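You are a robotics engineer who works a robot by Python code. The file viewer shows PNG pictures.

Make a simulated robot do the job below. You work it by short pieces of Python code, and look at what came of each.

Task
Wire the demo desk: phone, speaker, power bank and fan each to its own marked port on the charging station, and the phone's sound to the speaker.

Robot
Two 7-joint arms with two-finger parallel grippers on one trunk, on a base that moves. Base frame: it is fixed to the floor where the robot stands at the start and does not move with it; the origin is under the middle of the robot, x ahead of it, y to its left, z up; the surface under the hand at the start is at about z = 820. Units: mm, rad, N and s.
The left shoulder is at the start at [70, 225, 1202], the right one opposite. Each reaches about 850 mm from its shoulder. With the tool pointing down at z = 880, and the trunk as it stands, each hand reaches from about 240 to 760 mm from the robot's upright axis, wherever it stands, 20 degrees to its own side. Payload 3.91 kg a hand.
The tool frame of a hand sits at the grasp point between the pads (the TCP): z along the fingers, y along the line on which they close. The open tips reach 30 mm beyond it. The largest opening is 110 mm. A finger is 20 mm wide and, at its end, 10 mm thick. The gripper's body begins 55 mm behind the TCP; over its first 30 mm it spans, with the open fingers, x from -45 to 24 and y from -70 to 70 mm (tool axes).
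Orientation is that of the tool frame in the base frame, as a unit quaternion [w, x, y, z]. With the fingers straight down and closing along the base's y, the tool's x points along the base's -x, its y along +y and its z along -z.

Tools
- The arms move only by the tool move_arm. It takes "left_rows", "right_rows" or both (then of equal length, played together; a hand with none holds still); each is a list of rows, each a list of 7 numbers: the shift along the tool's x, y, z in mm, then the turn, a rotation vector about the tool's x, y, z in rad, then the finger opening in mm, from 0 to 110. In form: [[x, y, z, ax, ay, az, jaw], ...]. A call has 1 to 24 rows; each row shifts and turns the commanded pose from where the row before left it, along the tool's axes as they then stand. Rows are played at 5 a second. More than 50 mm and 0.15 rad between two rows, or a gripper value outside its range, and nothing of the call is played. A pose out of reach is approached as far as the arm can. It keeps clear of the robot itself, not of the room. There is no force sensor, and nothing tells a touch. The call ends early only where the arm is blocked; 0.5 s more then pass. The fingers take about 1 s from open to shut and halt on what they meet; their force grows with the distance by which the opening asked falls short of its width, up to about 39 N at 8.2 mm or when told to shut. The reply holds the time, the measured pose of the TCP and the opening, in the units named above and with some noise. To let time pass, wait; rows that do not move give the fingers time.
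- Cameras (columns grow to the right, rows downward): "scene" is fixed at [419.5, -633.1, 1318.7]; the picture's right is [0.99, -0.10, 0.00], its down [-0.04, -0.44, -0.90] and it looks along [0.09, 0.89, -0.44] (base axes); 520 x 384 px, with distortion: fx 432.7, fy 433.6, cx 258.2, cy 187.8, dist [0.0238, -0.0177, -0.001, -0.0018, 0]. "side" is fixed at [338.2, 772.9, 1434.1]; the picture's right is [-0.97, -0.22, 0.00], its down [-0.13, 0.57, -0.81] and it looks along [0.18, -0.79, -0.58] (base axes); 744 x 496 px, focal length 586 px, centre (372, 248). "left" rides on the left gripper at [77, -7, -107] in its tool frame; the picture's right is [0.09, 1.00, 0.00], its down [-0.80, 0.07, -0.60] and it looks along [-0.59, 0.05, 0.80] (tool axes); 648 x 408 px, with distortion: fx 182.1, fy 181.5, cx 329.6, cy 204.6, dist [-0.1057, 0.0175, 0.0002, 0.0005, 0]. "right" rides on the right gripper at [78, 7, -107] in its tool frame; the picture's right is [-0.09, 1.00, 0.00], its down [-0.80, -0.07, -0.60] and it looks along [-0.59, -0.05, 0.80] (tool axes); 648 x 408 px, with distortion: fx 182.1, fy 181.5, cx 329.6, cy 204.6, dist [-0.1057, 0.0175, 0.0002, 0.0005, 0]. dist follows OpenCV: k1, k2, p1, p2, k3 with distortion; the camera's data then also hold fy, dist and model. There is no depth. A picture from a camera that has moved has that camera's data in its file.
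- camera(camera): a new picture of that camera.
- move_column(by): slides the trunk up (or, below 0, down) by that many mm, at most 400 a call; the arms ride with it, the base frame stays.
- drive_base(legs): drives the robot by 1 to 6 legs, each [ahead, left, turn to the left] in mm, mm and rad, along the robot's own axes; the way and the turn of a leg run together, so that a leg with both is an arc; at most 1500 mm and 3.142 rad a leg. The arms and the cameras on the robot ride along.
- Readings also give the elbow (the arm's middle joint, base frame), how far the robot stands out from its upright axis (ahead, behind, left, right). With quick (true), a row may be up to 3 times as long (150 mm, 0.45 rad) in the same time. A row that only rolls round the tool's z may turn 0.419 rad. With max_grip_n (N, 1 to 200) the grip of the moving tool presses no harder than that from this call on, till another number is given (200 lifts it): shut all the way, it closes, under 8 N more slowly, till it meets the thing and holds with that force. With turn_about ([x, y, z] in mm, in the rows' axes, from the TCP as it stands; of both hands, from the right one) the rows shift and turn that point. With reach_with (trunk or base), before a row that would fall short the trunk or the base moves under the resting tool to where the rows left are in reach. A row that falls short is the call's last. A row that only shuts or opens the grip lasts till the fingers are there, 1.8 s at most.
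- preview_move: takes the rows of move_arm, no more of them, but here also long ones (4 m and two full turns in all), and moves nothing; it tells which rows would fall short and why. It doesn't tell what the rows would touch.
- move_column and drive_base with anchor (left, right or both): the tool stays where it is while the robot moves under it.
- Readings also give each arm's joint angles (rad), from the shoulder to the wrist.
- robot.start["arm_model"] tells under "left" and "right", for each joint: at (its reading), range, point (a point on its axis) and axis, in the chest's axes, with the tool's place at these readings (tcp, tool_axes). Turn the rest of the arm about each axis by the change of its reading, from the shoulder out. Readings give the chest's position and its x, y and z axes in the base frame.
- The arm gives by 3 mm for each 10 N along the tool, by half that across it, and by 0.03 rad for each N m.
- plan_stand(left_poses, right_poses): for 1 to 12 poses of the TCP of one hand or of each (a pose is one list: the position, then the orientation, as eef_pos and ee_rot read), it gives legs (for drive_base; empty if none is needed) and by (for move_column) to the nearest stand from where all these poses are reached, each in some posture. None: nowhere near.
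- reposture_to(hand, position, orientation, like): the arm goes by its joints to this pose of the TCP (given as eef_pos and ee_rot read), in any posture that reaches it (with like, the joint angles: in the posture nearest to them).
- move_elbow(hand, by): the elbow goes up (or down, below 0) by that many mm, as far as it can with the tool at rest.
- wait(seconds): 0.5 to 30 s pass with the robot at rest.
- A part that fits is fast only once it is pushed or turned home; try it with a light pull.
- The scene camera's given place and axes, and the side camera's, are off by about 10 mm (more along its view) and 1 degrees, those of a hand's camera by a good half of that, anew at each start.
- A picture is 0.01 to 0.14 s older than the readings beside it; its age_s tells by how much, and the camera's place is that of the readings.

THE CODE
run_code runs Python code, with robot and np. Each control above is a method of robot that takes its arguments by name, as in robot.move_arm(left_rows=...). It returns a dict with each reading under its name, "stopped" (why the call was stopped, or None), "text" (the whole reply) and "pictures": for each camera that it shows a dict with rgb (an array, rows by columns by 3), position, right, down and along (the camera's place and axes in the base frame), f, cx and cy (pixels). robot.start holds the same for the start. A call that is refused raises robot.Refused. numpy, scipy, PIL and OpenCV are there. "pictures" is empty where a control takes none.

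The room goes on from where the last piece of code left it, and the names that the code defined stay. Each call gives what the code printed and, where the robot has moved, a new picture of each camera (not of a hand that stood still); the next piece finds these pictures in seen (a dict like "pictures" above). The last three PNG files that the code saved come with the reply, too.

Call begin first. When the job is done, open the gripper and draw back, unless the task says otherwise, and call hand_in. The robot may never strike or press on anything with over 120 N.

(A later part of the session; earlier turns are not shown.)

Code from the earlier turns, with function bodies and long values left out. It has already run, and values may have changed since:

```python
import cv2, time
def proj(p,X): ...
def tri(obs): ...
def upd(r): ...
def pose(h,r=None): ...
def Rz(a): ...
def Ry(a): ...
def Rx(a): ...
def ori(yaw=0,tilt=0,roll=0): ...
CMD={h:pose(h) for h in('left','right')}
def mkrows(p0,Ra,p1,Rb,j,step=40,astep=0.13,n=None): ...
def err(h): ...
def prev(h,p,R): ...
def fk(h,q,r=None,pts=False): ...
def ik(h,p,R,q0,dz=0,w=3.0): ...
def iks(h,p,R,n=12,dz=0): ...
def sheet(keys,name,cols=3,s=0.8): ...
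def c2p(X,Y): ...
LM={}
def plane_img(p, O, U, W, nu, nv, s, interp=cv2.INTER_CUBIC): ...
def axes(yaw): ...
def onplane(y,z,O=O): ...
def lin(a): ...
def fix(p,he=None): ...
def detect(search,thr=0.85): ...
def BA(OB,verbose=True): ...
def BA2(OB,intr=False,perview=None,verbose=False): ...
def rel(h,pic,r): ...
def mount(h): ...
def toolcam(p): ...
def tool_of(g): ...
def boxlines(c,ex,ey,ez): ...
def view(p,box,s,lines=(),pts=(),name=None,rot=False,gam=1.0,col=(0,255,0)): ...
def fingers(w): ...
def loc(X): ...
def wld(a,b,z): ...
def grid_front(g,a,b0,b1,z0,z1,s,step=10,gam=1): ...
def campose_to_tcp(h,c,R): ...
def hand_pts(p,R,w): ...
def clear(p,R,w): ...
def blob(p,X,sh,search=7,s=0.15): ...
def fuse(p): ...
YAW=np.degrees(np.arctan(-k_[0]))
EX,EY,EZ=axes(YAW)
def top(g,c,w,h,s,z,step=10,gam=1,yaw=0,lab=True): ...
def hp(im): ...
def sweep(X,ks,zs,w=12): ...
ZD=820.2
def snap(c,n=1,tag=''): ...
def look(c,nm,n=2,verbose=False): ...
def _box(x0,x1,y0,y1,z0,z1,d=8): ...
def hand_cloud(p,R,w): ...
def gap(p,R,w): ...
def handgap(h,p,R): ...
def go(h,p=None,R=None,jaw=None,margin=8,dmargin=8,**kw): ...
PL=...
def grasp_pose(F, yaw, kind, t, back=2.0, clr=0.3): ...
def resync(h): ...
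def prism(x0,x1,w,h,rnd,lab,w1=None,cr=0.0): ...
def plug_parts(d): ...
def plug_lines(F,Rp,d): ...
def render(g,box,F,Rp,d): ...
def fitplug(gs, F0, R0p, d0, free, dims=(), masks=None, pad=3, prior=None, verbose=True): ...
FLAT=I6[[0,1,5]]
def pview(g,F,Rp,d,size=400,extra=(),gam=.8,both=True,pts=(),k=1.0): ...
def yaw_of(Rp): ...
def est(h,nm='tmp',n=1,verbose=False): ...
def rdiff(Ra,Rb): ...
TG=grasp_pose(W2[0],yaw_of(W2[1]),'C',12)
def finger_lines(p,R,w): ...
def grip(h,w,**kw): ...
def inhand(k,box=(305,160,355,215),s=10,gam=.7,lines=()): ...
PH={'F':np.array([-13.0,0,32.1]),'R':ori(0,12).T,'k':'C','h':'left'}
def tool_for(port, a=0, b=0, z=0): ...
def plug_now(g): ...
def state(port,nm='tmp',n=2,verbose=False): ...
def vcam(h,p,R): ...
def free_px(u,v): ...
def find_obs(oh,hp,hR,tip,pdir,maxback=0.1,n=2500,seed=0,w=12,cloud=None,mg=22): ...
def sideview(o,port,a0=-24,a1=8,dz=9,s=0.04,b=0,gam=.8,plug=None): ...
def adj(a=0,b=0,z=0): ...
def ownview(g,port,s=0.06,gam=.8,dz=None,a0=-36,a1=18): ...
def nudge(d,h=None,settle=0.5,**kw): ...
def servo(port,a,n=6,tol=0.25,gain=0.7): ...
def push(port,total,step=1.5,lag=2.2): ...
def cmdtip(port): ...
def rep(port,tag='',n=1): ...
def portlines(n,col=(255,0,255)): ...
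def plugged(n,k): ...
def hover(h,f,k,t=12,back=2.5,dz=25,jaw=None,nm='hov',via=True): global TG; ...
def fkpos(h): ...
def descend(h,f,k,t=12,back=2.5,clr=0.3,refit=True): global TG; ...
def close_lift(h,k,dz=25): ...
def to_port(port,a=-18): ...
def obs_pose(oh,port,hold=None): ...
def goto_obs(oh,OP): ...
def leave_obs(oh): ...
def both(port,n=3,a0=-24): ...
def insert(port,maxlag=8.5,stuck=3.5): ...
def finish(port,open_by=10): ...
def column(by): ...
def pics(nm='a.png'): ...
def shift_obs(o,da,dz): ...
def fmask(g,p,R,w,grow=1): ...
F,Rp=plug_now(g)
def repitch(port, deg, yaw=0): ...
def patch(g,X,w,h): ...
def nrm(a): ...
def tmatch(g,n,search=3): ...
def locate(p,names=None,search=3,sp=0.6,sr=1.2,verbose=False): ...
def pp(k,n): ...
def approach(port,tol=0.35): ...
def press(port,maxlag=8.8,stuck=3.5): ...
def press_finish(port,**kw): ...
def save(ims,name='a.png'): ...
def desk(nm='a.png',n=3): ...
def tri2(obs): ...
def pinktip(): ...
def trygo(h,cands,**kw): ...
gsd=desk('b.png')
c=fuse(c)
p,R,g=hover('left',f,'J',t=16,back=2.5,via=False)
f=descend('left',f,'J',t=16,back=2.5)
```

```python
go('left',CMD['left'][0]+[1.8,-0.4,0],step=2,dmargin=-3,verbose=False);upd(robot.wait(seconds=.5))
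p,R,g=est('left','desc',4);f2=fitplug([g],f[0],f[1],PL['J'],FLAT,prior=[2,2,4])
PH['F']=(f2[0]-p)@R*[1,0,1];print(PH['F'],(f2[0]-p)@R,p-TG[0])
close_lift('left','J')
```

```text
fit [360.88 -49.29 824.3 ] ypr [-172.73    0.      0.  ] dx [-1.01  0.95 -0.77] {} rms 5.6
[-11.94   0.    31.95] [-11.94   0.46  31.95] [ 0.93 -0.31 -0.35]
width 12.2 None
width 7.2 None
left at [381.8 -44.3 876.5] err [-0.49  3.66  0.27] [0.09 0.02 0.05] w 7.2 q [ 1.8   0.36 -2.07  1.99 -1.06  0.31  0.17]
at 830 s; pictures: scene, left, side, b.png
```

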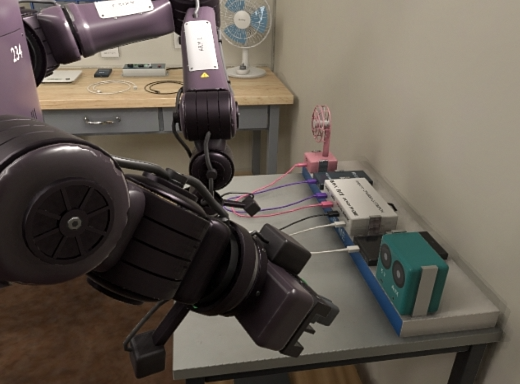

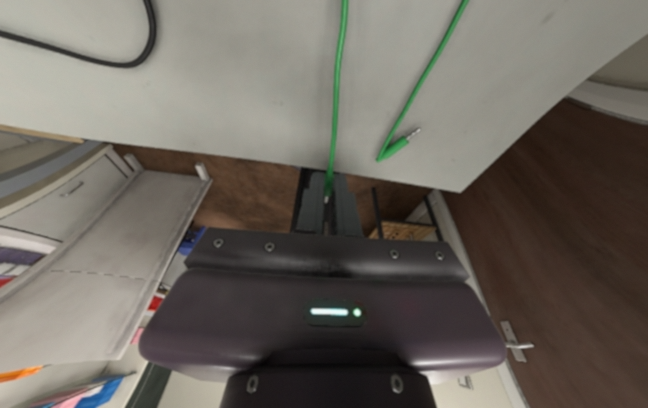

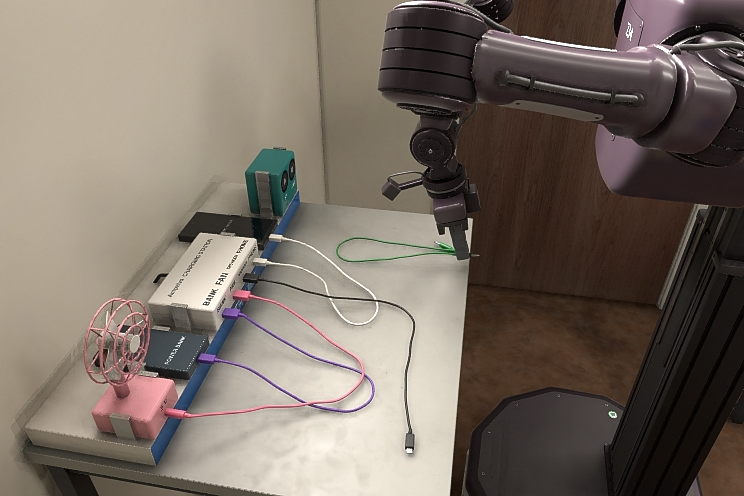

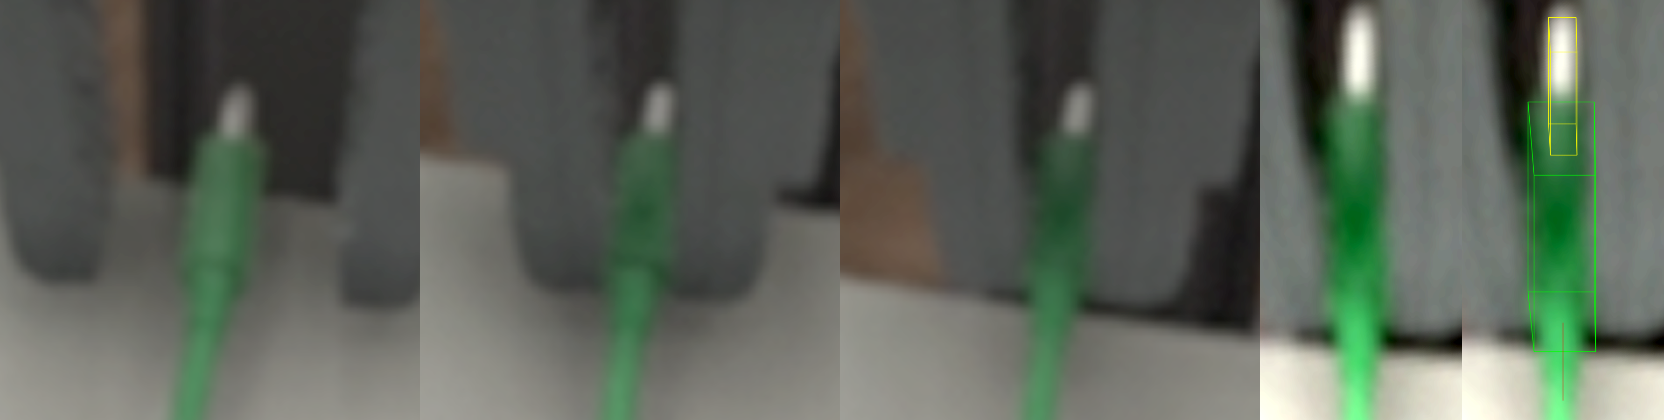

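```python
go('left',[410,-48,960],ori(-168,16),step=15)
go('left',[470,-50,1050],ori(-150,16),step=15)
column(80)
go('left',[540,-60,1150],ori(-120,22),step=15)
upd(robot.wait(seconds=.8));gsd=desk('b.png')
```

```text
left at [409.8 -46.1 959.2] err [-0.2  1.9 -0.8] [ 0.23  0.2  -0.33] w 7.2 q [ 1.98  0.41 -1.96  1.98 -1.16  0.53  0.2 ]
left at [ 469.8  -47.5 1050. ] err [-0.2  2.5  0. ] [-0.08  0.16 -0.27] w 7.2 q [ 2.15  0.42 -1.94  1.8  -1.23  0.74  0.35]
column 77.3 None [array([ 0.5,  2.4, -1.5]), array([ 0.9, -0.5, -1.7])] [-777.0, 163.0]
left at [ 539.6  -56.7 1149. ] err [-0.4  3.3 -1. ] [ 0.14 -0.23 -0.21] w 7.2 q [ 2.05  0.45 -1.87  1.57 -1.22  0.74  0.7 ]
at 839 s; pictures: scene, right, left, side, b.png
```

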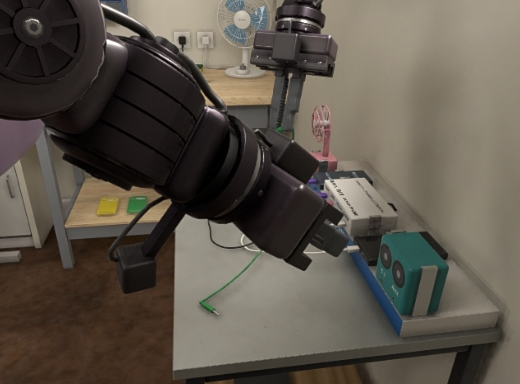

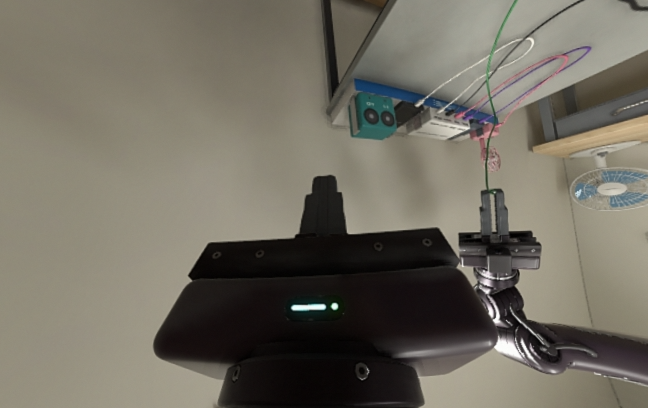

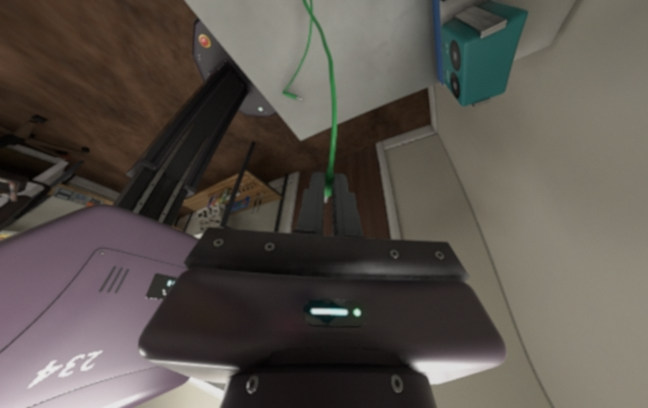

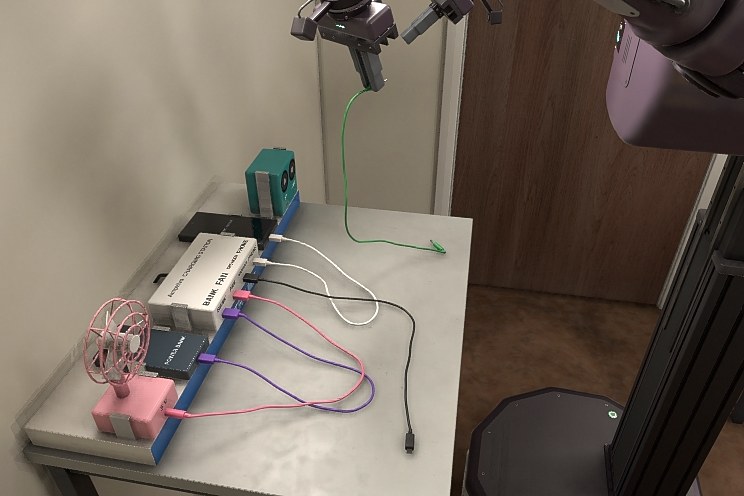

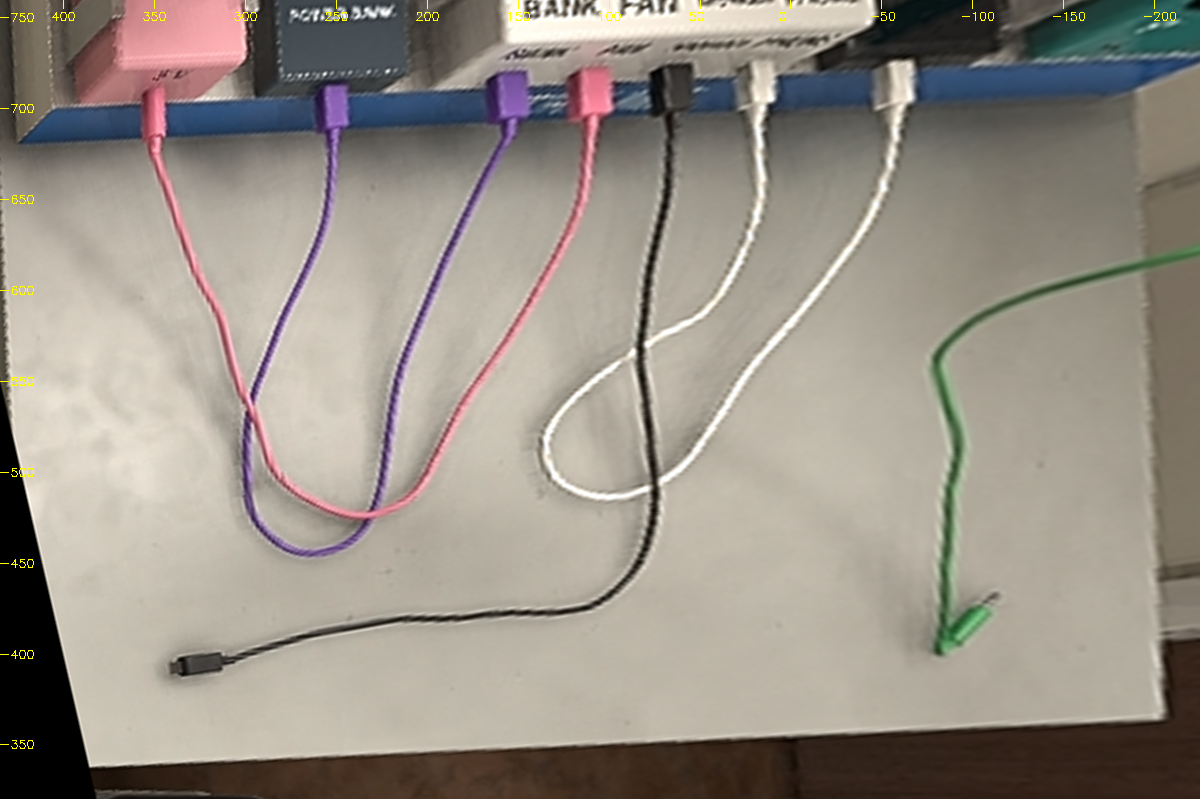

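```python
go('left',[575,-85,1200],ori(-105,28),step=12)
column(70)
column(60)
upd(robot.wait(seconds=1.5));gsd=desk('b.png')
```

```text
left at [ 573.9  -82.  1199.7] err [-1.1  3.  -0.3] [ 0.16 -0.19 -0.12] w 7.2 q [ 2.04  0.42 -1.78  1.43 -1.2   0.76  0.93]
column 69.2 None [array([ 0.5,  3.3, -1.2]), array([ 0. , -1.8, -2.8])] [-847.0, 93.0]
column 60.2 None [array([ 0.9,  1. , -1. ]), array([ 0.5,  0.1, -0.9])] [-907.0, 33.0]
at 849 s; pictures: scene, right, left, side, b.png
```

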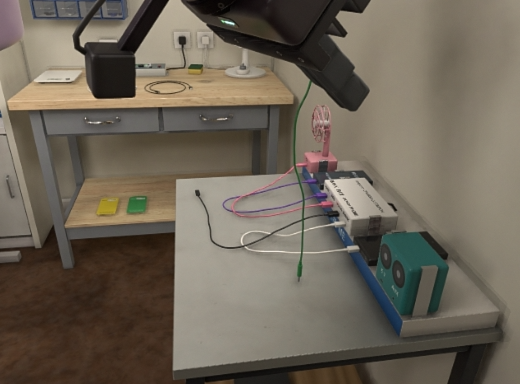

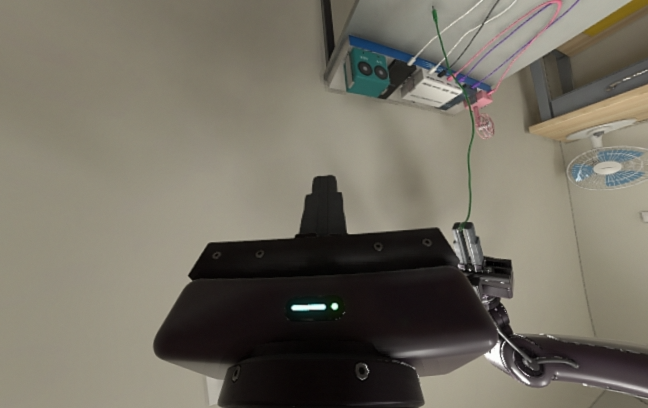

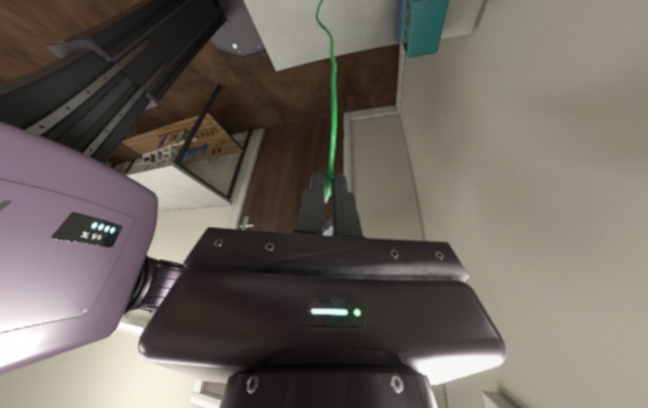

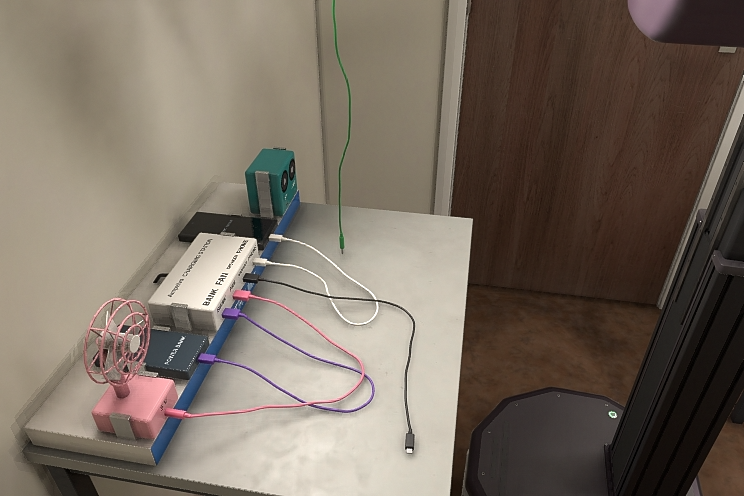

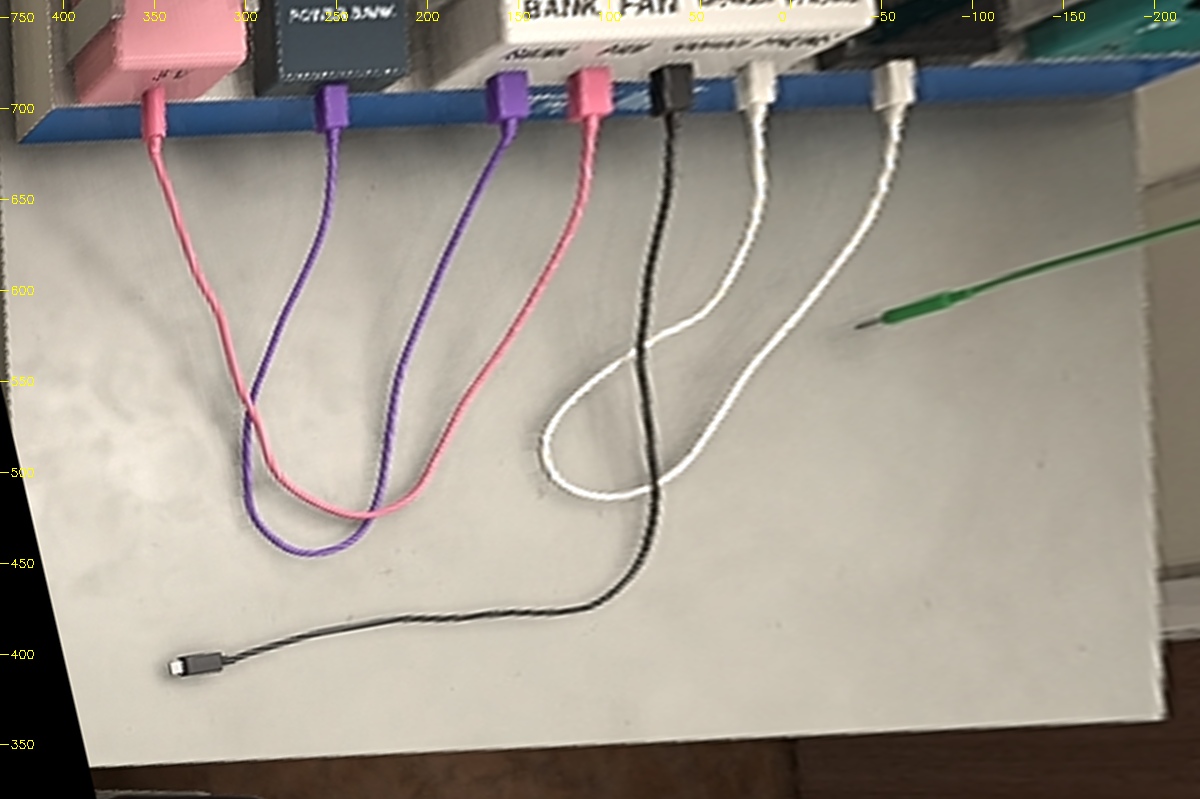

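```python
go('left',[592,-112,1342],ori(-105,28),step=4);upd(robot.wait(seconds=3))
go('left',[585,-112,1322],step=5);upd(robot.wait(seconds=.5))
go('left',[490,-110,1300],ori(-115,25),step=10)
go('left',[420,-110,1265],ori(-120,22),step=10)
upd(robot.wait(seconds=1));gsd=desk('b.png')
```

```text
left at [ 589.4 -110.8 1341.6] err [-2.6  1.2 -0.4] [ 0.16 -0.19 -0.12] w 7.2 q [ 2.06  0.3  -1.8   1.29 -1.21  0.81  0.92]
left at [ 584.4 -110.3 1322.6] err [-0.6  1.7  0.6] [ 0.16 -0.19 -0.12] w 7.2 q [ 2.02  0.34 -1.78  1.36 -1.19  0.75  0.95]
left at [ 487.7 -107.8 1298.1] err [-2.3  2.2 -1.9] [-0.2   0.31 -0.24] w 7.2 q [ 2.    0.47 -1.7   1.75 -1.18  0.67  1.02]
left at [ 419.3 -107.5 1264.2] err [-0.7  2.5 -0.8] [ 0.01  0.18 -0.43] w 7.2 q [ 1.97  0.51 -1.67  2.01 -1.14  0.55  1.13]
at 864 s; pictures: scene, left, side, b.png
```

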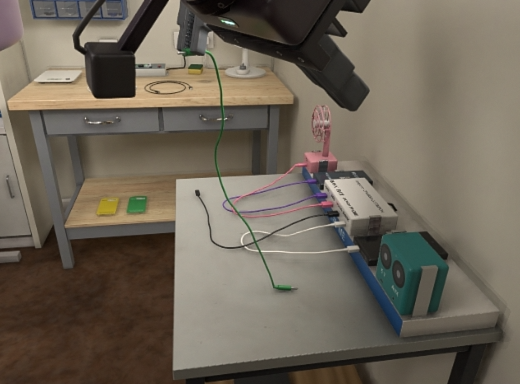

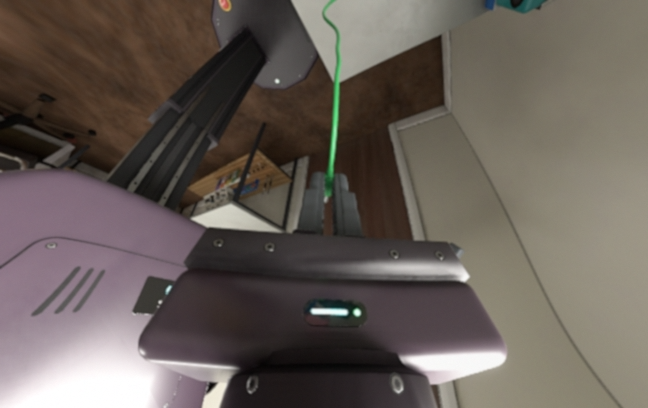

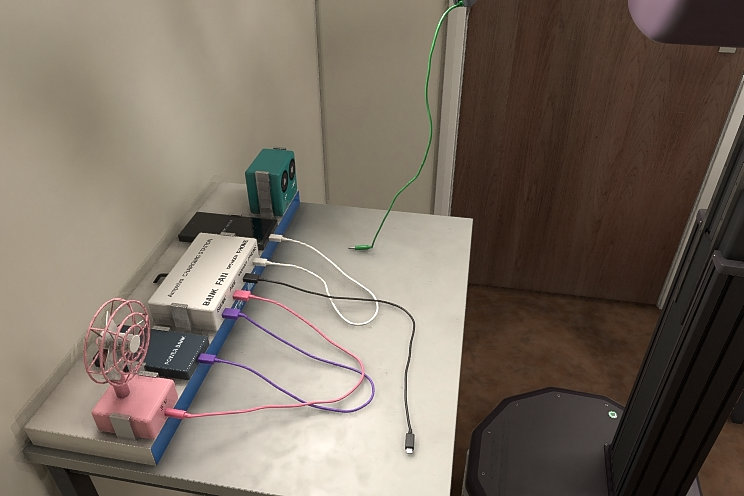

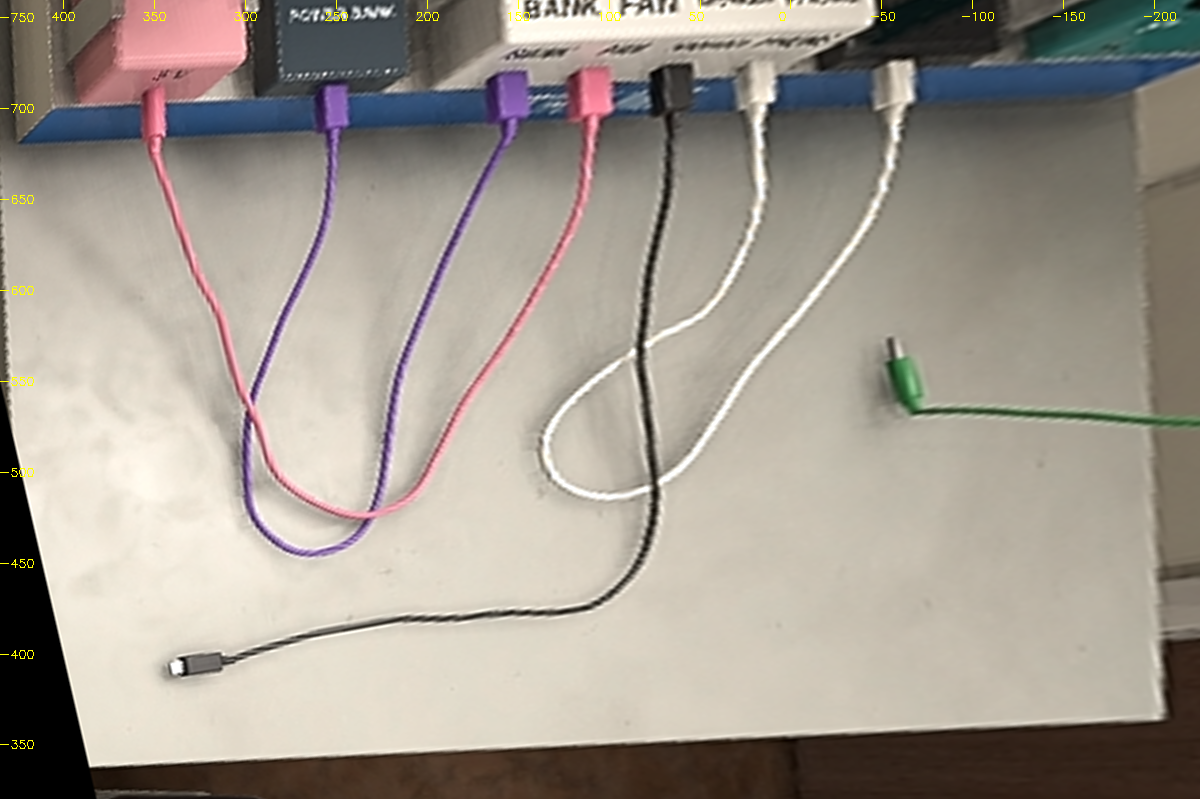

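```python
go('right',CMD['right'][0]+[-20,-90,0])
go('left',[380,-110,1235],ori(-120,20),step=12)
column(-70)
go('left',[390,-135,1140],ori(-95,18),step=12)
column(-70)
go('left',[450,-150,1050],ori(-55,16),step=12)
column(-70)
go('left',[570,-150,940],ori(-5,16),step=12)
upd(robot.wait(seconds=1));gsd=desk('b.png')
```

```text
right at [ 501.3 -441.1 1262.2] err [ 0.5  0.9 -0.2] [0.05 0.01 0.15] w 0.0 q [ 1.65  1.93 -1.54  2.3  -0.79  0.08  1.56]
left at [ 378.2 -107.7 1234.3] err [-1.8  2.3 -0.7] [-0.29  0.15 -0.3 ] w 7.2 q [ 1.92  0.52 -1.67  2.15 -1.11  0.43  1.24]
column -68.8 None [array([-1. ,  3. ,  0.2]), array([0.1, 1.8, 0.9])] [-837.0, 103.0]
left at [ 388.  -131.2 1137.7] err [-2.   3.8 -2.3] [-0.26  0.   -0.25] w 7.2 q [ 1.85  0.43 -1.67  2.16 -1.12  0.18  1.71]
column -70.6 None [array([-1. ,  3.6,  0.2]), array([-0.2,  1.5, -0.3])] [-767.0, 173.0]
left at [ 448.5 -145.2 1048.7] err [-1.5  4.8 -1.3] [-0.32 -0.15  0.15] w 7.2 q [ 1.82  0.29 -1.7   1.99 -1.21  0.    2.33]
column -66.1 None [array([-2.4,  2.5, -0.4]), array([ 0.8,  2.2, -0.5])] [-697.0, 243.0]
left at [ 568.2 -148.   940. ] err [-1.8  2.   0. ] [-0.02  0.11 -0.56] w 7.2 q [ 1.73  0.07 -1.78  1.47 -1.31 -0.09  2.88]
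at 879 s; pictures: scene, right, left, side, b.png
```

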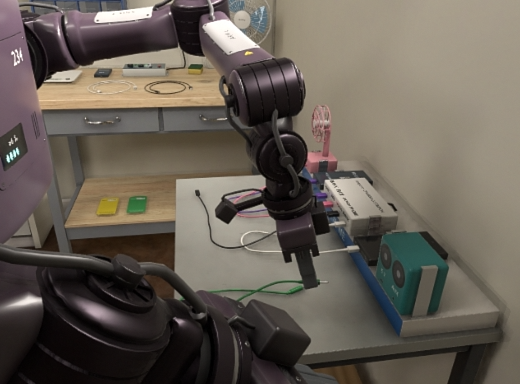

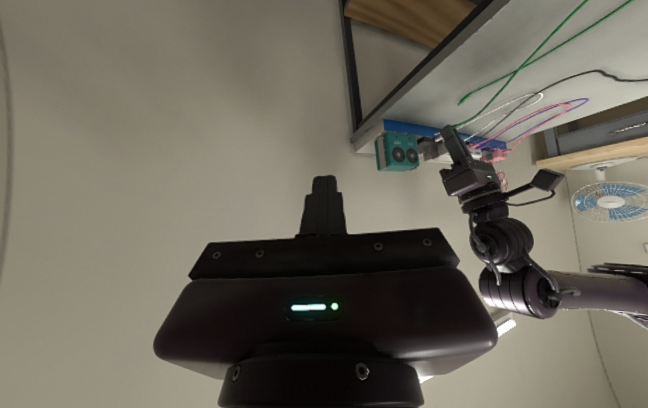

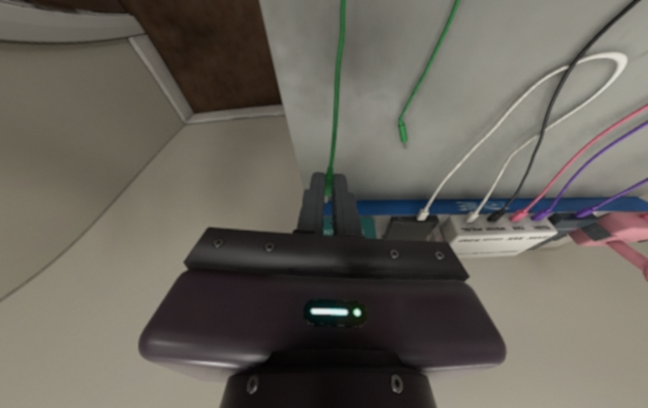

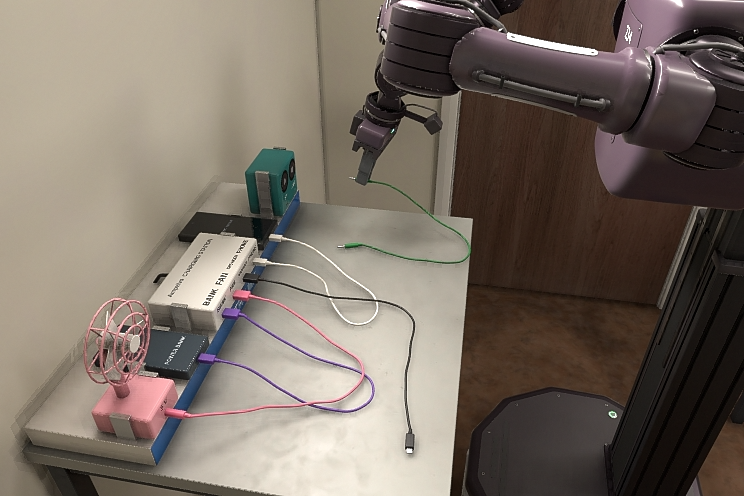

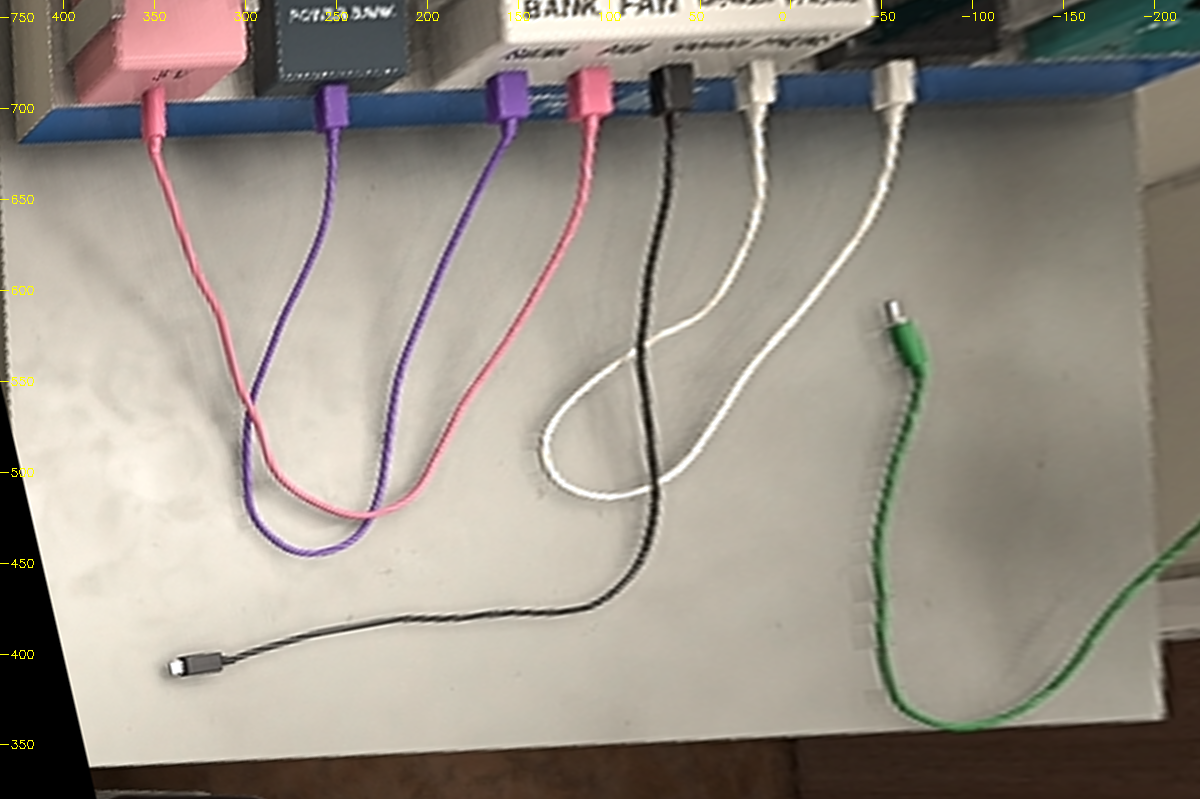

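```python
go('left',[630,-150,915],ori(-2,16),step=12)
to_port('spA',a=-20)
OP=obs_pose('right','spA')
```

```text
left at [ 628.6 -147.8  913.2] err [-1.4  2.2 -1.8] [-0.15  0.02 -0.22] w 7.2 q [ 1.67 -0.03 -1.84  1.16 -1.24 -0.06  2.73]
left at [ 637.8 -148.   899.6] err [-1.51  2.96 -2.74] [-0.08  0.06 -0.22] w 7.2 q [ 1.64 -0.08 -1.87  1.06 -1.24 -0.05  2.78]
left at [ 664. -147.  894.] err [-0.28  2.71 -2.34] [-0.08  0.06 -0.22] w 7.2 q [ 1.62 -0.13 -1.9   0.91 -1.21 -0.01  2.69]
 tip [-14.     3.57  -2.2 ] cmd [-13.3  -0.    0. ] ang [-0.09  0.13 -0.16] w 7.2 1 chest [60.6, -94.2, 1202.8] -0.0035
obs 2.54 (-50, 190, 65, 32, 70) [ 788.95 -276.75  973.14] margin 1.0
at 884 s; pictures: scene, left, side
```

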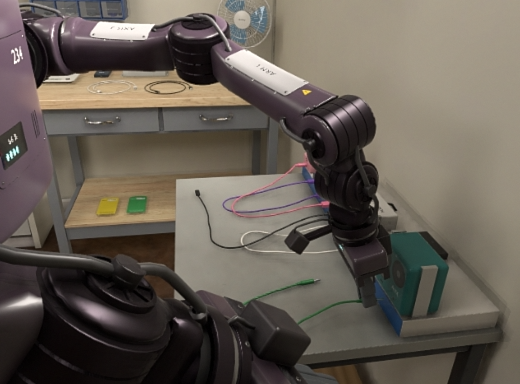

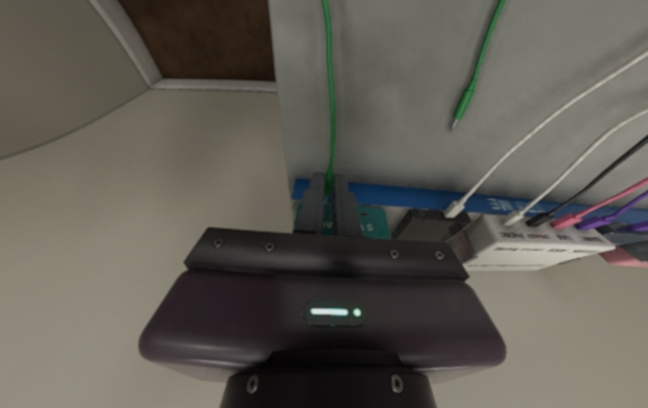

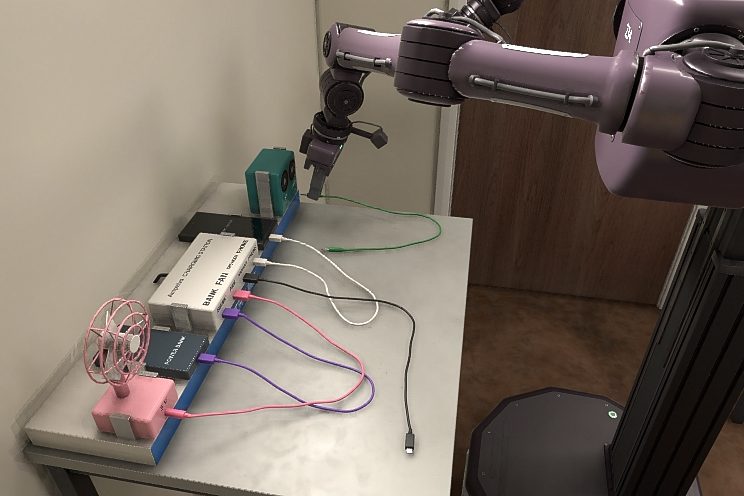

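```python
goto_obs('right',OP)
servo('spA',-5,n=4,tol=.5)
e,g,o=both('spA');print(g['nl'])
```

```text
right at [ 684.7 -342.4 1009.6] err [ 2.61 -0.23 -3.54] [-0.19  0.12  0.34] w 0.0 q [ 1.46  1.29 -1.77  1.82 -0.06 -0.    1.45]
right at [ 749.8 -291.2  987.7] err [ 0.05  2.53 -0.44] [-0.19  0.12  0.34] w 0.0 q [ 1.44  1.   -1.79  1.57 -0.02 -0.03  1.5 ]
right at [ 790.1 -276.   970.5] err [ 1.15  0.75 -2.64] [-0.13  0.23  0.42] w 0.0 q [ 1.44  0.85 -1.82  1.39  0.    0.01  1.54]
tip [-14.28   3.26  -2.31] ang [-0.07  0.12 -0.21] 1
tip [-5.09  0.03 -0.84] ang [-0.07  0.19 -0.28] 4
tip [-4.96  0.77  0.14] ang [-0.06  0.13 -0.24] 3
tip [-5.2  -0.4  -0.03] ang [-0.03  0.14 -0.22] 4
 tip [-5.16 -0.32  0.01] cmd [-3.99 -2.84  2.1 ] ang [-0.04  0.14 -0.21] w 7.2 3 chest [61.0, -92.3, 1197.8] -0.0052
['tP'] [-0.04 -0.47 -0.23  0.5   0.26 -0.63] maxres 0.3
['sp5', 'tB', 't5s']
at 902 s; pictures: scene, right, left, side, a.png
```

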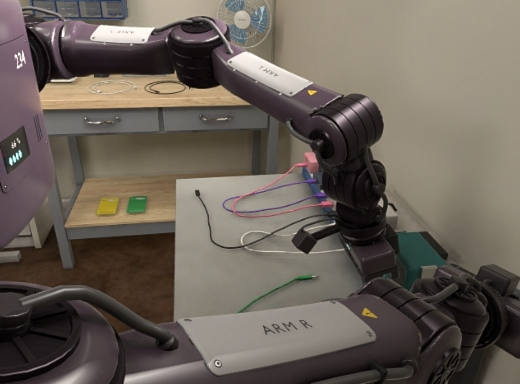

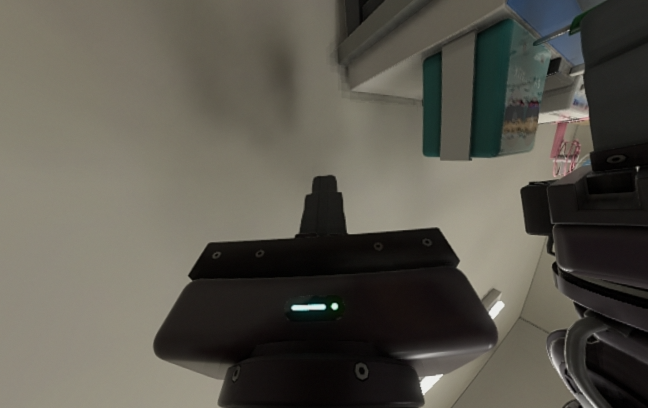

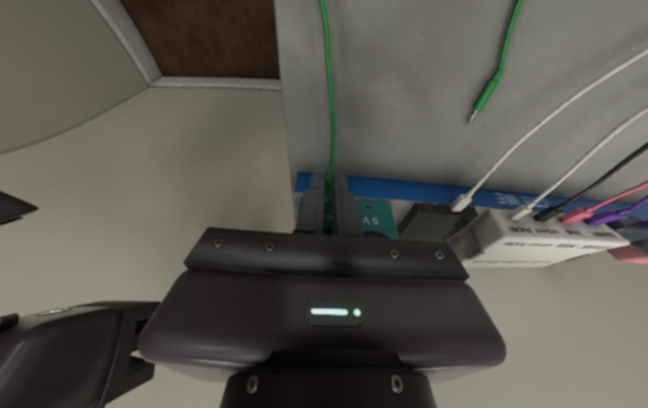

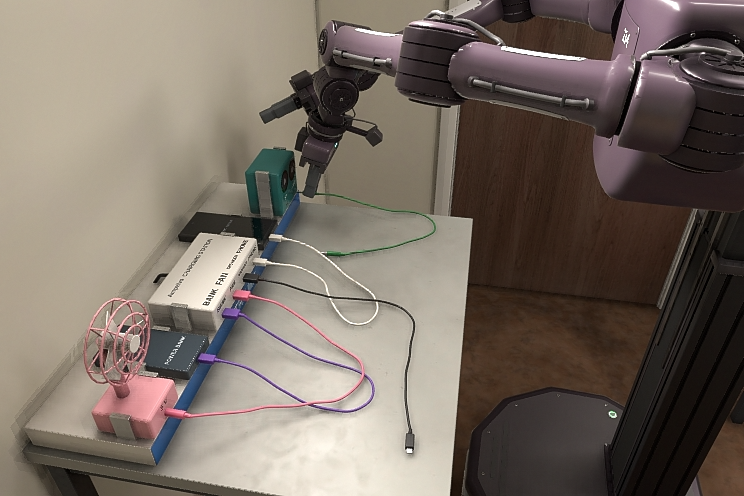

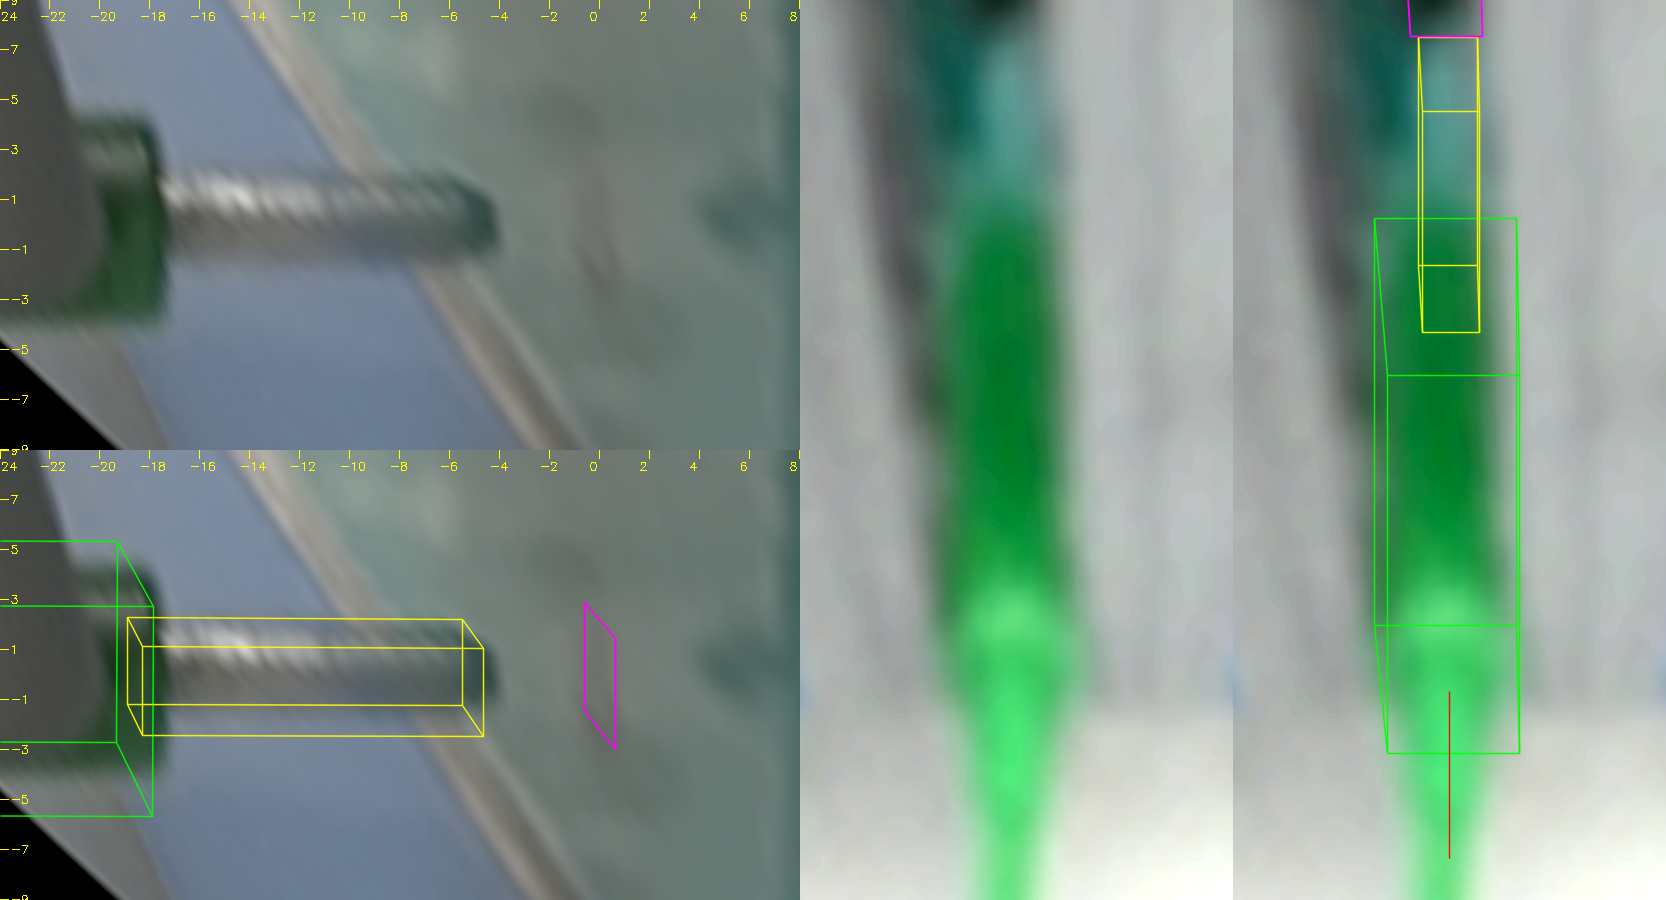

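```python
adj(0.6,0.0,0.35)
go('right',CMD['right'][0]-45*EX+15*EY,step=15);upd(robot.wait(seconds=.6))
e,g=rep('spA',n=3);o=look('right','ob',3,True);F,Rp=plug_now(g)
save([sideview(o,'spA',plug=(F,Rp,PL['J']),a0=-22,a1=10,gam=.8),ownview(g,'spA',a0=-20,a1=34)])
```

```text
Traceback (most recent call last):
  File "code135", line 2, in <module>
    go('right',CMD['right'][0]-45*EX+15*EY,step=15);upd(robot.wait(seconds=.6))
    ~~^^^^^^^^^^^^^^^^^^^^^^^^^^^^^^^^^^^^^^^^^^^^^
  File "code25", line 30, in go
    if handgap(h,pi,Ri)<15: raise RuntimeError('hands too near')
                            ^^^^^^^^^^^^^^^^^^^^^^^^^^^^^^^^^^^^
RuntimeError: hands too near
at 902 s; pictures: none, as the robot has not moved
```

```python
p,R=CMD['right']
for d in [(-45,0),(-45,-10),(-50,-20)]: print(d,handgap('right',p+d[0]*EX+d[1]*EY,R))
go('right',p-45*EX-10*EY,step=15);upd(robot.wait(seconds=.6))
e,g=rep('spA',n=3);o=look('right','ob',3,True);F,Rp=plug_now(g)
save([sideview(o,'spA',plug=(F,Rp,PL['J']),a0=-22,a1=10,gam=.8),ownview(g,'spA',a0=-20,a1=34)])
```

```text
(-45, 0) 25.54205467943473
(-45, -10) 35.39403445787404
(-50, -20) 45.470649882293515
right at [ 746.4 -287.5  972. ] err [ 1.89  1.48 -1.14] [-0.22  0.11  0.19] w 0.0 q [ 1.43  0.99 -1.81  1.58  0.01 -0.05  1.5 ]
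 tip [-4.57 -0.39  0.36] cmd [-3.39 -2.84  2.45] ang [-0.04  0.14 -0.21] w 7.2 3 chest [60.2, -92.4, 1199.0] -0.005
['sp5', 't5s'] [ 0.49 -0.35 -0.31  0.46  0.46  0.16] maxres 4.2
at 909 s; pictures: scene, right, side, a.png
```

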